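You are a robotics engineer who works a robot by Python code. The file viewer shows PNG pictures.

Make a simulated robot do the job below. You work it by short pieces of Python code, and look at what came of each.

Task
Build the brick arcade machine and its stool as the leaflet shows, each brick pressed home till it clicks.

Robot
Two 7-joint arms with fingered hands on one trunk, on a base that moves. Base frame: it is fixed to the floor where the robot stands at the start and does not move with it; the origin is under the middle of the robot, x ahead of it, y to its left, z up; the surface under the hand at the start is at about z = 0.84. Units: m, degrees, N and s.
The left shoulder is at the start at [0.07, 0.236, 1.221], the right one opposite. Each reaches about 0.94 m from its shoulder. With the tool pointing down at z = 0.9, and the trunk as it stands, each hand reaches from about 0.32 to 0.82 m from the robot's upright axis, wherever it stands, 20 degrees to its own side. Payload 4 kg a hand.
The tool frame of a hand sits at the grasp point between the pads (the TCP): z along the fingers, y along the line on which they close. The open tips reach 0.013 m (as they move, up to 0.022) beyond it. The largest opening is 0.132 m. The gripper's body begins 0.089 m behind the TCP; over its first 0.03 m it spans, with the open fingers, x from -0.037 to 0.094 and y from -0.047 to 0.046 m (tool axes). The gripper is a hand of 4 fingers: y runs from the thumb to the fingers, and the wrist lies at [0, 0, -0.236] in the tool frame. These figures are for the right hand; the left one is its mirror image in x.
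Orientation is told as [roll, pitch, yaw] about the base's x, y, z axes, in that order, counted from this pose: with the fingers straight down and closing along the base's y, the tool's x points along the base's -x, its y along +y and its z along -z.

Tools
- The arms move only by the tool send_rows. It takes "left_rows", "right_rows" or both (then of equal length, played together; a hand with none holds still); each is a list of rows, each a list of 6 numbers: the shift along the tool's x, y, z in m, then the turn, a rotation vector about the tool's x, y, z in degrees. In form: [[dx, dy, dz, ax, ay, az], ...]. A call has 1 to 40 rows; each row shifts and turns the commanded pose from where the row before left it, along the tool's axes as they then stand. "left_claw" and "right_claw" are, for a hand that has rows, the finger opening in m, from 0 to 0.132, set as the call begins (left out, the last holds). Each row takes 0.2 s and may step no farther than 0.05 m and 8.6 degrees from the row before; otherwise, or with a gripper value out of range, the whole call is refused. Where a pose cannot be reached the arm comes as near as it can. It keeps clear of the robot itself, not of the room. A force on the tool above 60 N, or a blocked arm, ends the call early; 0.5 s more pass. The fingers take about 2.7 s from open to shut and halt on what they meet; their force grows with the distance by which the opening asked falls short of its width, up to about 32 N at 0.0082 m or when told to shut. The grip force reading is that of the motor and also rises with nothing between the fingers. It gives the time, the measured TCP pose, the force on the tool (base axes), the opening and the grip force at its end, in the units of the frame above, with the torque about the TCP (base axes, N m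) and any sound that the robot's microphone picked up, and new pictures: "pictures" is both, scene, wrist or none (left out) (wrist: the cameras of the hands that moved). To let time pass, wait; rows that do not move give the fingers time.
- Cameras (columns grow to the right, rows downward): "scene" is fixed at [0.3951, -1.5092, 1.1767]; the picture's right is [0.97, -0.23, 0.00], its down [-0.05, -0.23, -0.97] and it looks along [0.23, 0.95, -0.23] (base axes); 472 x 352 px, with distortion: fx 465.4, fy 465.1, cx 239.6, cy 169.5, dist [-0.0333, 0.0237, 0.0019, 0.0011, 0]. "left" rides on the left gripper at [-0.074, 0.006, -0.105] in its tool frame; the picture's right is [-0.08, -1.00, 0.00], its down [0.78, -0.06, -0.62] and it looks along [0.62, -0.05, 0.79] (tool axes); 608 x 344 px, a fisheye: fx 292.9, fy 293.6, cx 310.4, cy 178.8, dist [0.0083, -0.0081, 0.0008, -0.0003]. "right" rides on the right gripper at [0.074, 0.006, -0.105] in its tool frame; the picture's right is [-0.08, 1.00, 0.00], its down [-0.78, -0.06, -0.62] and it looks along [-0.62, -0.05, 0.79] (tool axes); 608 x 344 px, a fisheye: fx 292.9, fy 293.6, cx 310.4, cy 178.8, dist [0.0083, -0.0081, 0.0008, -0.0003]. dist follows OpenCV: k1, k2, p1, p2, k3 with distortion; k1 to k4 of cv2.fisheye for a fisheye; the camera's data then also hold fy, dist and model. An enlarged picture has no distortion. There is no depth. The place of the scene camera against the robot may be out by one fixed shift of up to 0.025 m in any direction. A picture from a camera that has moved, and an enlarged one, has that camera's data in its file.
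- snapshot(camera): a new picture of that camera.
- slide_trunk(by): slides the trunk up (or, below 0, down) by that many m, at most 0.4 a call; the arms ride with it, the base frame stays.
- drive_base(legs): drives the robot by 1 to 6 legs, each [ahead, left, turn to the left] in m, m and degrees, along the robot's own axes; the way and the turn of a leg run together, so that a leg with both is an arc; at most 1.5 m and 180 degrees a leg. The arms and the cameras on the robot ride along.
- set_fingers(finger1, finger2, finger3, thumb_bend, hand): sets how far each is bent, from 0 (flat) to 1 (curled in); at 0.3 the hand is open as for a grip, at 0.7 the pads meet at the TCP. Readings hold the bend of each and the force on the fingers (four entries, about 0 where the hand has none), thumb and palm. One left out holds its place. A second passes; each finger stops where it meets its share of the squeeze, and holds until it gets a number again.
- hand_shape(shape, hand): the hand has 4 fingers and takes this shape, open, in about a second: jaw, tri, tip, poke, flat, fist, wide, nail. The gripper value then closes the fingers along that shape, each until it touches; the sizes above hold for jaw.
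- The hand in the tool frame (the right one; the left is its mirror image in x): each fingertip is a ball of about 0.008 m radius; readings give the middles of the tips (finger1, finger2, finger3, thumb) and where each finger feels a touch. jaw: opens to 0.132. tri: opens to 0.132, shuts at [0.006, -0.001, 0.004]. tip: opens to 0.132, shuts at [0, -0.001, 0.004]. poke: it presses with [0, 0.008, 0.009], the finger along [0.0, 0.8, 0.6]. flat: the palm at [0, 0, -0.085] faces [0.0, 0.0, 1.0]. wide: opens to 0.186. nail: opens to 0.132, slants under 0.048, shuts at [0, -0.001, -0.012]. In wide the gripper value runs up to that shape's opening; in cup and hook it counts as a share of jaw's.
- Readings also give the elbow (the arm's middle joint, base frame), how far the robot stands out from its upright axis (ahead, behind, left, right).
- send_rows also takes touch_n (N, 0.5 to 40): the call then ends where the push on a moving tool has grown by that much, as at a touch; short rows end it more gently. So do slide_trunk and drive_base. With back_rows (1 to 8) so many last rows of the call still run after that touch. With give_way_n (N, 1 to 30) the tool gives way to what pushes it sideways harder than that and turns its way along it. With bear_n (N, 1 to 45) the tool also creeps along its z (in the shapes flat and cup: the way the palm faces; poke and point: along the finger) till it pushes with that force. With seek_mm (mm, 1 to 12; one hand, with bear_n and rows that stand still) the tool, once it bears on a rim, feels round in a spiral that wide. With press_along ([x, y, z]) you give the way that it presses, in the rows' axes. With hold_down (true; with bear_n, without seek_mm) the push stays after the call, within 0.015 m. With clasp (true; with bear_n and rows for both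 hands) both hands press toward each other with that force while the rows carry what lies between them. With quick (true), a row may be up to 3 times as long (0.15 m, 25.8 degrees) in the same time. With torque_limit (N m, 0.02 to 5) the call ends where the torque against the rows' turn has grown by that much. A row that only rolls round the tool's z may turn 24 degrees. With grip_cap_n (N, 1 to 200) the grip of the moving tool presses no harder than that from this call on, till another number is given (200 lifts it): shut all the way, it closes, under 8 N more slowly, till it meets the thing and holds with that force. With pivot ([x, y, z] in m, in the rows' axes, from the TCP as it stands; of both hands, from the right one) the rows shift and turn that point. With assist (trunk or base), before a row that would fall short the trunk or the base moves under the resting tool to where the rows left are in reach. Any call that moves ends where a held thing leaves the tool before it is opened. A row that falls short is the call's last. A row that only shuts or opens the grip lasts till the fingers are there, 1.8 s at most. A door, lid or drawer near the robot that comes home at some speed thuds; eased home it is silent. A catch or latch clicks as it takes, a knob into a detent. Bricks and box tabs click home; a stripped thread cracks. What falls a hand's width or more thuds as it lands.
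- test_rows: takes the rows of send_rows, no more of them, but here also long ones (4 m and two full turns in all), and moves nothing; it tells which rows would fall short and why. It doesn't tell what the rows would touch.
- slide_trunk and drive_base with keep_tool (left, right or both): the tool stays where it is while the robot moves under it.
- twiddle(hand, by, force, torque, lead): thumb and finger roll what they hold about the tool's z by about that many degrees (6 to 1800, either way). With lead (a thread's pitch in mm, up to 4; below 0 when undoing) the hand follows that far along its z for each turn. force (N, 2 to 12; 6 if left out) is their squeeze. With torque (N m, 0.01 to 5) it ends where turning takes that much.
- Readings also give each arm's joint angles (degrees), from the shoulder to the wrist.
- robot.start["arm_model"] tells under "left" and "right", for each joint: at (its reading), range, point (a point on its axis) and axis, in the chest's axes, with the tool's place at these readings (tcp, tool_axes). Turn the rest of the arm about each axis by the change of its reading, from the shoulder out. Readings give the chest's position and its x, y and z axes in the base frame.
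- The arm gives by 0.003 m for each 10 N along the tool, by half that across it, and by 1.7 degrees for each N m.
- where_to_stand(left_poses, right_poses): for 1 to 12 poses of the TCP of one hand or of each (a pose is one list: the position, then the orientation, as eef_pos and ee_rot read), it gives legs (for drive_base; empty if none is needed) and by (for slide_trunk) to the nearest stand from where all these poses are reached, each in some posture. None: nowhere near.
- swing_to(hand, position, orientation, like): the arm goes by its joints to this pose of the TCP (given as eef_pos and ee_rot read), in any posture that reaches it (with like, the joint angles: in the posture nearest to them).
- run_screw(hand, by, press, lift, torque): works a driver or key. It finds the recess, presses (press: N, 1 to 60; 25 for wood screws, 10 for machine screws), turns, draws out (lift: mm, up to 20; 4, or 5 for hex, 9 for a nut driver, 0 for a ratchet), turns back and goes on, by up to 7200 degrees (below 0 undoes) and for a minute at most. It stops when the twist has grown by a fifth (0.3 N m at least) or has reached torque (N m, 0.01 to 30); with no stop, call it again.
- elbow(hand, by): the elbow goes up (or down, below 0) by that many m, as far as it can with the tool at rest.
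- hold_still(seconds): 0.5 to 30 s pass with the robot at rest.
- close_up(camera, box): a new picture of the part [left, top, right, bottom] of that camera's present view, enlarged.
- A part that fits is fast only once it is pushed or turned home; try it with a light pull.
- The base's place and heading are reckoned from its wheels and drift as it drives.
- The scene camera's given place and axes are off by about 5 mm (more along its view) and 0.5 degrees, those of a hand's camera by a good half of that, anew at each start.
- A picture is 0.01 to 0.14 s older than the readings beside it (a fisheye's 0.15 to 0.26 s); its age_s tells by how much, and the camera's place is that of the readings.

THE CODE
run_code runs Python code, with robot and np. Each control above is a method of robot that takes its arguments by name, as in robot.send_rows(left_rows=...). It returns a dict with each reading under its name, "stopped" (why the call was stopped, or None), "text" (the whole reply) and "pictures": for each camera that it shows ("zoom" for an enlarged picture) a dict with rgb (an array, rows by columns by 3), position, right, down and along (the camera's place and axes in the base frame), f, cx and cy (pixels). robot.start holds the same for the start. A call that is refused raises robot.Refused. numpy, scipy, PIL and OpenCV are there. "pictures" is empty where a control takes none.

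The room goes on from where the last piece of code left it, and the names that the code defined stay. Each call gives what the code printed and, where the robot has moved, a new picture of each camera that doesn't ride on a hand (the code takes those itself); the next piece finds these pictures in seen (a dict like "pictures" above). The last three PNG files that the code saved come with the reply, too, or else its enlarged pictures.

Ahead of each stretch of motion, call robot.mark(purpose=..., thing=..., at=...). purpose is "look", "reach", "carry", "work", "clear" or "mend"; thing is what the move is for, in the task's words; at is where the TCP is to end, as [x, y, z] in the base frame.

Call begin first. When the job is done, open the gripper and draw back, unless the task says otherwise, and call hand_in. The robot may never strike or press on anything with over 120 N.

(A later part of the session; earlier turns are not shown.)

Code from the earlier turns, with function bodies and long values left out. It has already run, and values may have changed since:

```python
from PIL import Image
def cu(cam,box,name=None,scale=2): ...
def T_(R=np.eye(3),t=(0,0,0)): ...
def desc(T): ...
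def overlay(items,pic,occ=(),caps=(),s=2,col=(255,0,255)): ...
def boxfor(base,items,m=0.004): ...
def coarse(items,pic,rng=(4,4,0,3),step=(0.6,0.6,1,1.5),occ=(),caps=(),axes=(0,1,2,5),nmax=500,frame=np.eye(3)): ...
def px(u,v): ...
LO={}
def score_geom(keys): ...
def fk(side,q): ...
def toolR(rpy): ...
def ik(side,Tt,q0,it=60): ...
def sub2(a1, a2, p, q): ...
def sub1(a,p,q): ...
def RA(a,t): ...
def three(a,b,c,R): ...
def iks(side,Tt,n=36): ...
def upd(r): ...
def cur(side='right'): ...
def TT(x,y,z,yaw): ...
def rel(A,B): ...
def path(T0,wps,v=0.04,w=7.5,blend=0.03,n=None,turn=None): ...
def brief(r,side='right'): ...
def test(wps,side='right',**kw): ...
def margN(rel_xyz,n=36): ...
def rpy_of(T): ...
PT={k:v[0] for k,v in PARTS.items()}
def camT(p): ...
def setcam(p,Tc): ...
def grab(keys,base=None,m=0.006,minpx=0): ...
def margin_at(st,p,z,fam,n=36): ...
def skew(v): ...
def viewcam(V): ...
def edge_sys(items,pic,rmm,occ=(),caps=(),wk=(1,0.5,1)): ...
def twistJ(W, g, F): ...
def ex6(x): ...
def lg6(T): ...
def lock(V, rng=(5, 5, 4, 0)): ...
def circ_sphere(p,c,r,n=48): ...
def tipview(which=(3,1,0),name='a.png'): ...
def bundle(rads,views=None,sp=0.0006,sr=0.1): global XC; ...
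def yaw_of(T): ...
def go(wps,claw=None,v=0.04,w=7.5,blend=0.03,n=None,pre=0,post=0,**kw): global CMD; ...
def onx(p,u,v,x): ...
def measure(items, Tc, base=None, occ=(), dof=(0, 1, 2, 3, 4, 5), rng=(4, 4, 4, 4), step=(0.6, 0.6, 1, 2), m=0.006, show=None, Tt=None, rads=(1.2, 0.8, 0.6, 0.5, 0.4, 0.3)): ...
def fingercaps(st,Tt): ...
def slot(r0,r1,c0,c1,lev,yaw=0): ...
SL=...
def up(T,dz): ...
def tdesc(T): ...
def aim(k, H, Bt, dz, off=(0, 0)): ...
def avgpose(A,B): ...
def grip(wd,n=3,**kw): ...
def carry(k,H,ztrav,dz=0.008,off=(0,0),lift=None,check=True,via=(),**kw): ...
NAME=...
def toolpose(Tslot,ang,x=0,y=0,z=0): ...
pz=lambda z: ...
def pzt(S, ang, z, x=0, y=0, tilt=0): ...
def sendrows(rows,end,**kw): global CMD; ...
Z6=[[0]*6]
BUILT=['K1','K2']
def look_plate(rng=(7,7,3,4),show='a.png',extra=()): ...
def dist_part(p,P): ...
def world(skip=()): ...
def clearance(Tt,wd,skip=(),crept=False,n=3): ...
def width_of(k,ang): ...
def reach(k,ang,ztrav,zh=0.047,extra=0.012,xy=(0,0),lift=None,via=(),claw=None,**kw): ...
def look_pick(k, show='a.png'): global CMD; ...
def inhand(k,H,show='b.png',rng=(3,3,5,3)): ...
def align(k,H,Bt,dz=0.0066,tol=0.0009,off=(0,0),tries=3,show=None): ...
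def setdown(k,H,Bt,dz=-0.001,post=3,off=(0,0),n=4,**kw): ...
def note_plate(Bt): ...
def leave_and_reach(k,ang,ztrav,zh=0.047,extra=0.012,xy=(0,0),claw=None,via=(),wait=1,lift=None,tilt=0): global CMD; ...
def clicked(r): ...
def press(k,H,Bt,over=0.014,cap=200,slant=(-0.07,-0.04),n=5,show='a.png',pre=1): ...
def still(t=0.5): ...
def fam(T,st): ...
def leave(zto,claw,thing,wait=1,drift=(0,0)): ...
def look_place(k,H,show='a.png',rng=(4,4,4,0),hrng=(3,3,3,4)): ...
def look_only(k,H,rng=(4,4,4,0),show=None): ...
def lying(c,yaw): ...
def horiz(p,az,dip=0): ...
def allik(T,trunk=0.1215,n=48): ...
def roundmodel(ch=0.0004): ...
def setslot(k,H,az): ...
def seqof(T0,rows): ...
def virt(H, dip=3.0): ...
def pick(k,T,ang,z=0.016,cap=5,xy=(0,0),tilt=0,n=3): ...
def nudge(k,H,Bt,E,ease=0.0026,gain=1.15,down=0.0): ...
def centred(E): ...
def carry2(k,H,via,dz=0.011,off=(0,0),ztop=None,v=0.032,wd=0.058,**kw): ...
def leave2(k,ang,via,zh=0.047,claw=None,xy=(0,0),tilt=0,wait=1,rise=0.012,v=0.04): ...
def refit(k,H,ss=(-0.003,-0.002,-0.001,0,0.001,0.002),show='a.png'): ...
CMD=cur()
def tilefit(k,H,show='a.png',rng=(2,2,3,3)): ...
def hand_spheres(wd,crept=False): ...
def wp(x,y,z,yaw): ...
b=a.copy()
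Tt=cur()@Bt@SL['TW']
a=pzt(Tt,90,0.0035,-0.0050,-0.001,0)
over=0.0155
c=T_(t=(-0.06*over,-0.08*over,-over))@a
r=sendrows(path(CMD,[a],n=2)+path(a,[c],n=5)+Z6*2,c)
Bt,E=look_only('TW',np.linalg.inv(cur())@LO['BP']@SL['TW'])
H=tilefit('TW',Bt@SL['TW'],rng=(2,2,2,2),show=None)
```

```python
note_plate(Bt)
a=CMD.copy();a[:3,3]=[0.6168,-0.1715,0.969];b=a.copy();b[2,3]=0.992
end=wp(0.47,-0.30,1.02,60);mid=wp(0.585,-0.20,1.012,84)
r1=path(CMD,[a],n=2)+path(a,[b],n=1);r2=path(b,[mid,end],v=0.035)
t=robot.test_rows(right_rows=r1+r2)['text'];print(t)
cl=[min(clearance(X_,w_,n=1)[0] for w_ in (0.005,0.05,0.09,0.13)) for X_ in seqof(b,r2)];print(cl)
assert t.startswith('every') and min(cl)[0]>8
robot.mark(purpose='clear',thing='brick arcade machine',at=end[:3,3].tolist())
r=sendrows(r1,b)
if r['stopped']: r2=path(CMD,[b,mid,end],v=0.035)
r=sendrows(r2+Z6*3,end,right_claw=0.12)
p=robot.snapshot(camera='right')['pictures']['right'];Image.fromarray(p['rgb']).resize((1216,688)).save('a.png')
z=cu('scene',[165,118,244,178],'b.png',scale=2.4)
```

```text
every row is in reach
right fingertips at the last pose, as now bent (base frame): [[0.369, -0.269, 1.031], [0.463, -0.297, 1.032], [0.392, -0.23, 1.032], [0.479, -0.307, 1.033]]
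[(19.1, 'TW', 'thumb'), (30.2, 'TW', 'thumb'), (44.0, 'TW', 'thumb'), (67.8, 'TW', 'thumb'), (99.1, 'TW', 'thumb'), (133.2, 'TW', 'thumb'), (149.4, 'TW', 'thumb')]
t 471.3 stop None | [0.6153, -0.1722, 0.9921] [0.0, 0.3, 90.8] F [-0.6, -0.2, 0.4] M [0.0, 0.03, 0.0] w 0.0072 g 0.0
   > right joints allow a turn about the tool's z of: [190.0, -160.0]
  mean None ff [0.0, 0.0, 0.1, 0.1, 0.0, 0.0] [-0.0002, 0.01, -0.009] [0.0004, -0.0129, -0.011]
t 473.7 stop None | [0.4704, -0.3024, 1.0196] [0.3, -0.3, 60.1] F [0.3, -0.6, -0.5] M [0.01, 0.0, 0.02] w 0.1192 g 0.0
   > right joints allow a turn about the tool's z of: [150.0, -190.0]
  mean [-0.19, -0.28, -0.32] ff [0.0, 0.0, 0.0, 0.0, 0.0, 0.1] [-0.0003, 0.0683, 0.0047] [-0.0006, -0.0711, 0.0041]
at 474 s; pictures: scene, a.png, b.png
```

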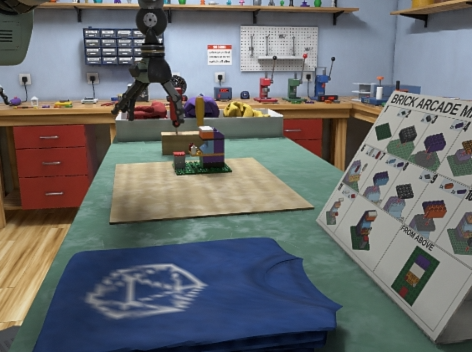

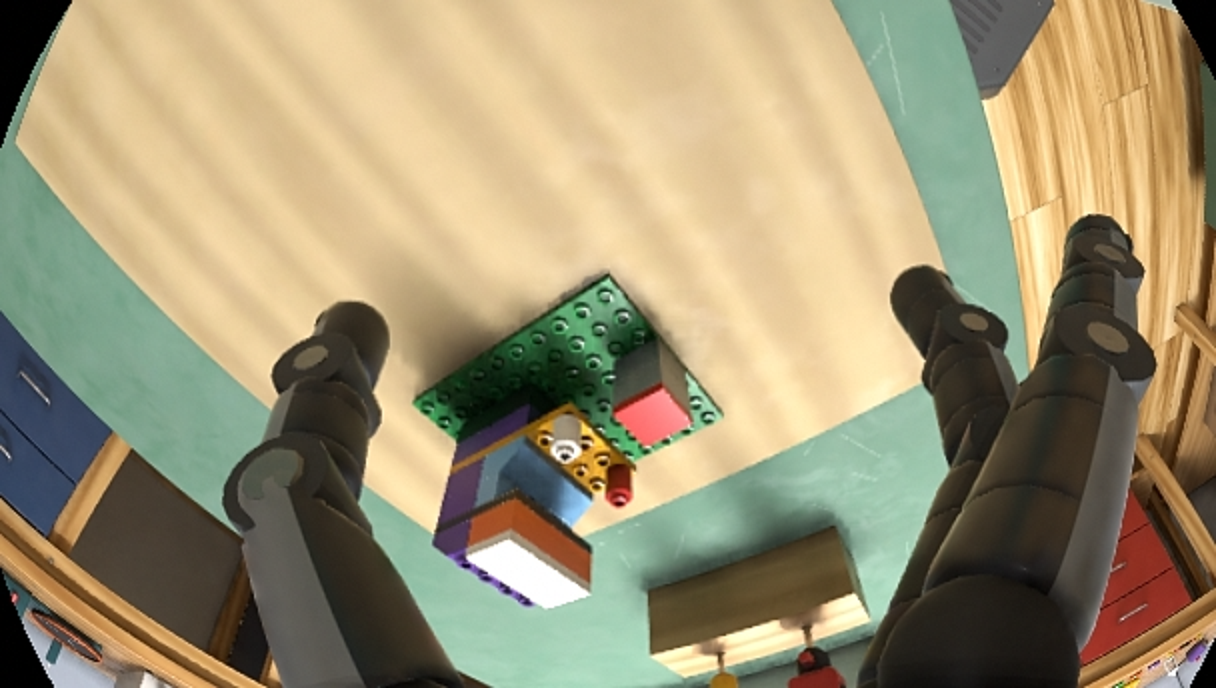

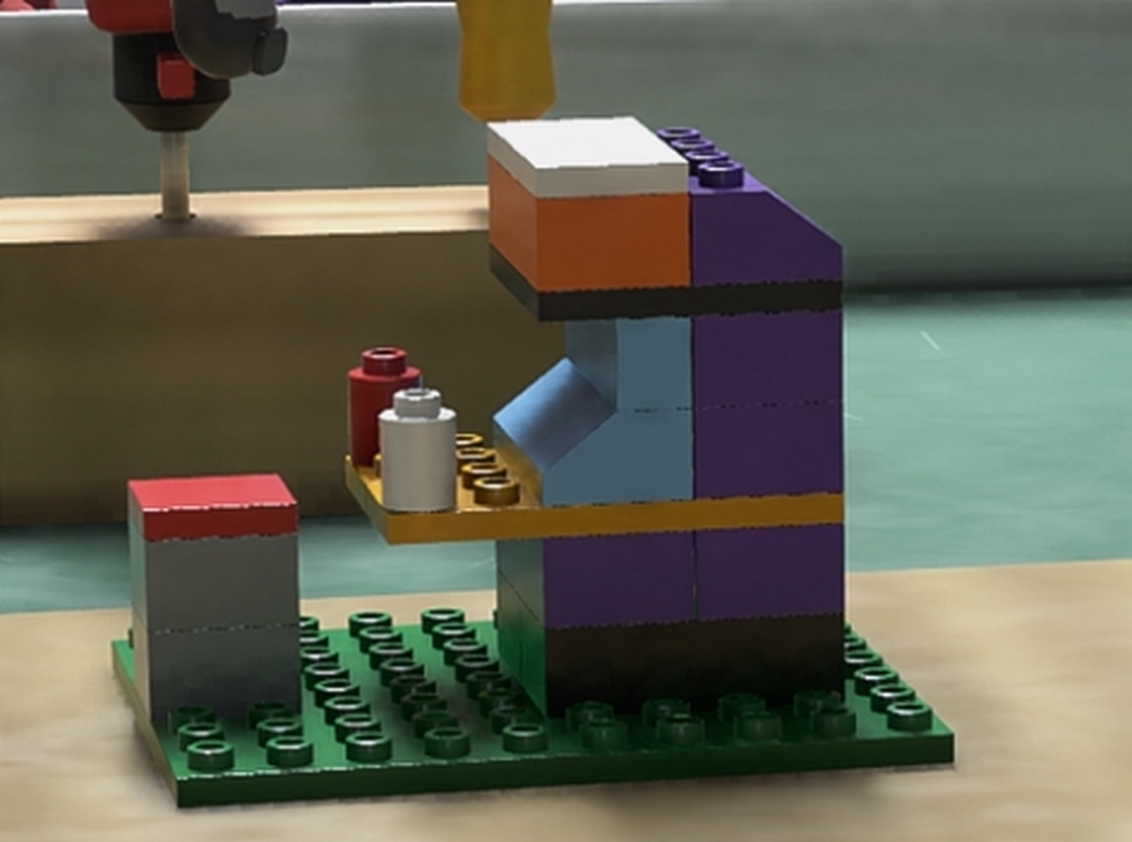

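```python
z=cu('right',[200,130,370,310]);Image.fromarray(z['rgb'][::-1,::-1]).resize((1216,1216),Image.LANCZOS).save('a.png')
s0=robot.start['pictures']['scene']['rgb'];s1=robot.snapshot(camera='scene')['pictures']['scene']['rgb']
Image.fromarray(np.hstack([s0,s1])).resize((1888,704),Image.LANCZOS).save('b.png')
print(len(BUILT),BUILT,desc(LO['BP']))
```

```text
19 ['K1', 'K2', 'P2', 'P1', 'Y1', 'Y2', 'P3', 'BS', 'RR', 'RW', 'B1', 'P4', 'KP', 'PS', 'OR', 'G1', 'G2', 'TR', 'TW'] xyz(mm) [ 603.42 -171.23  846.32] rpy [0.   0.   0.73]
at 474 s; pictures: a.png, b.png
```

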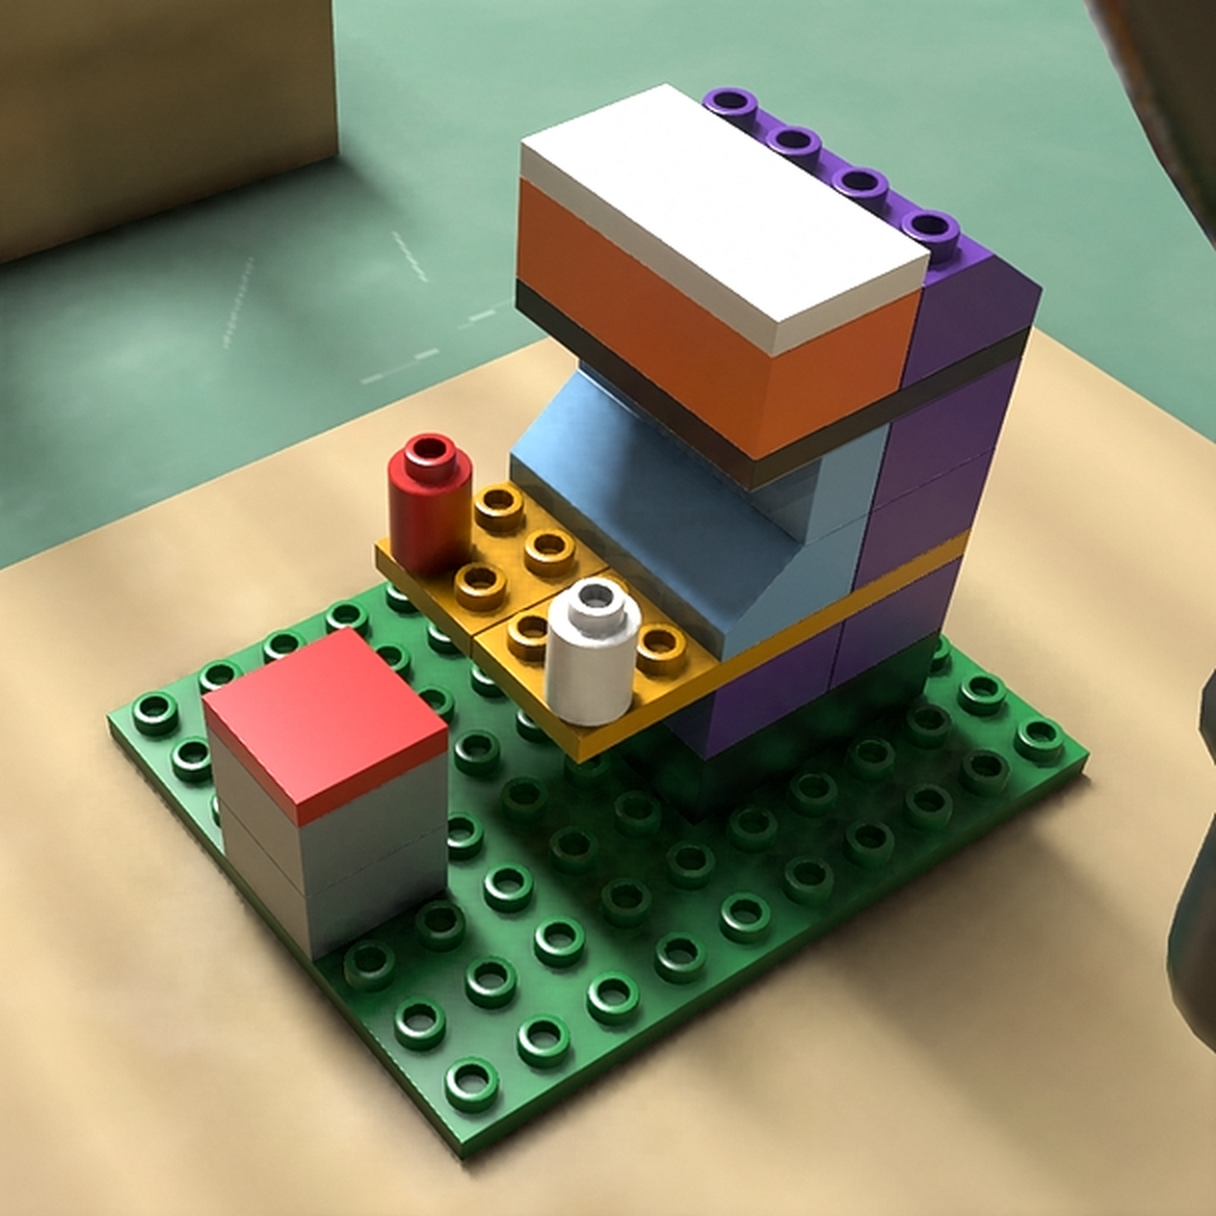

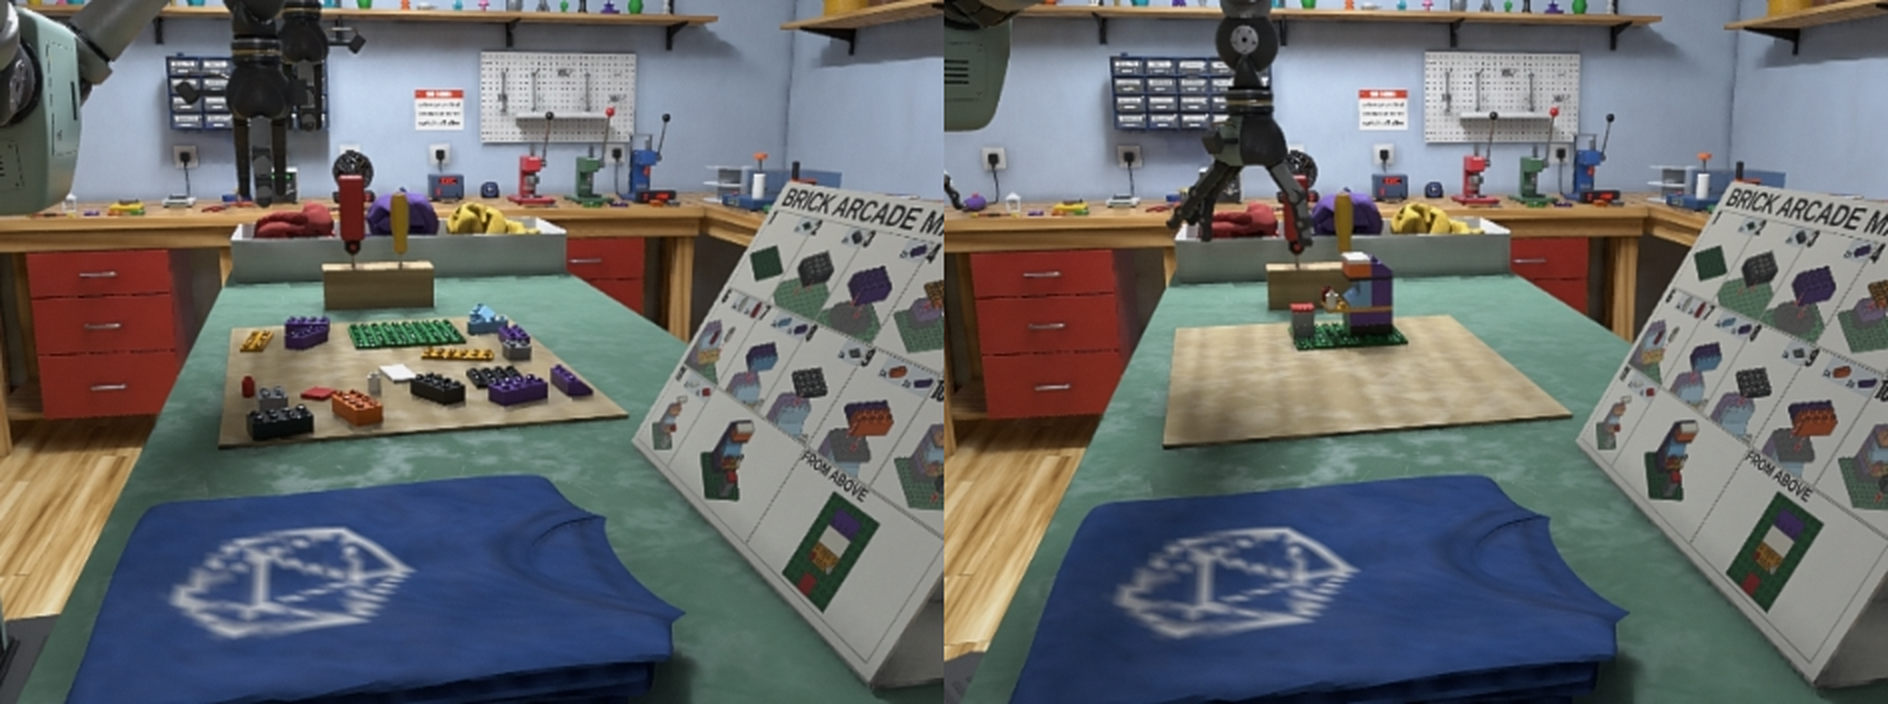

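Request:
hand_in()

```text
Handed in.
```

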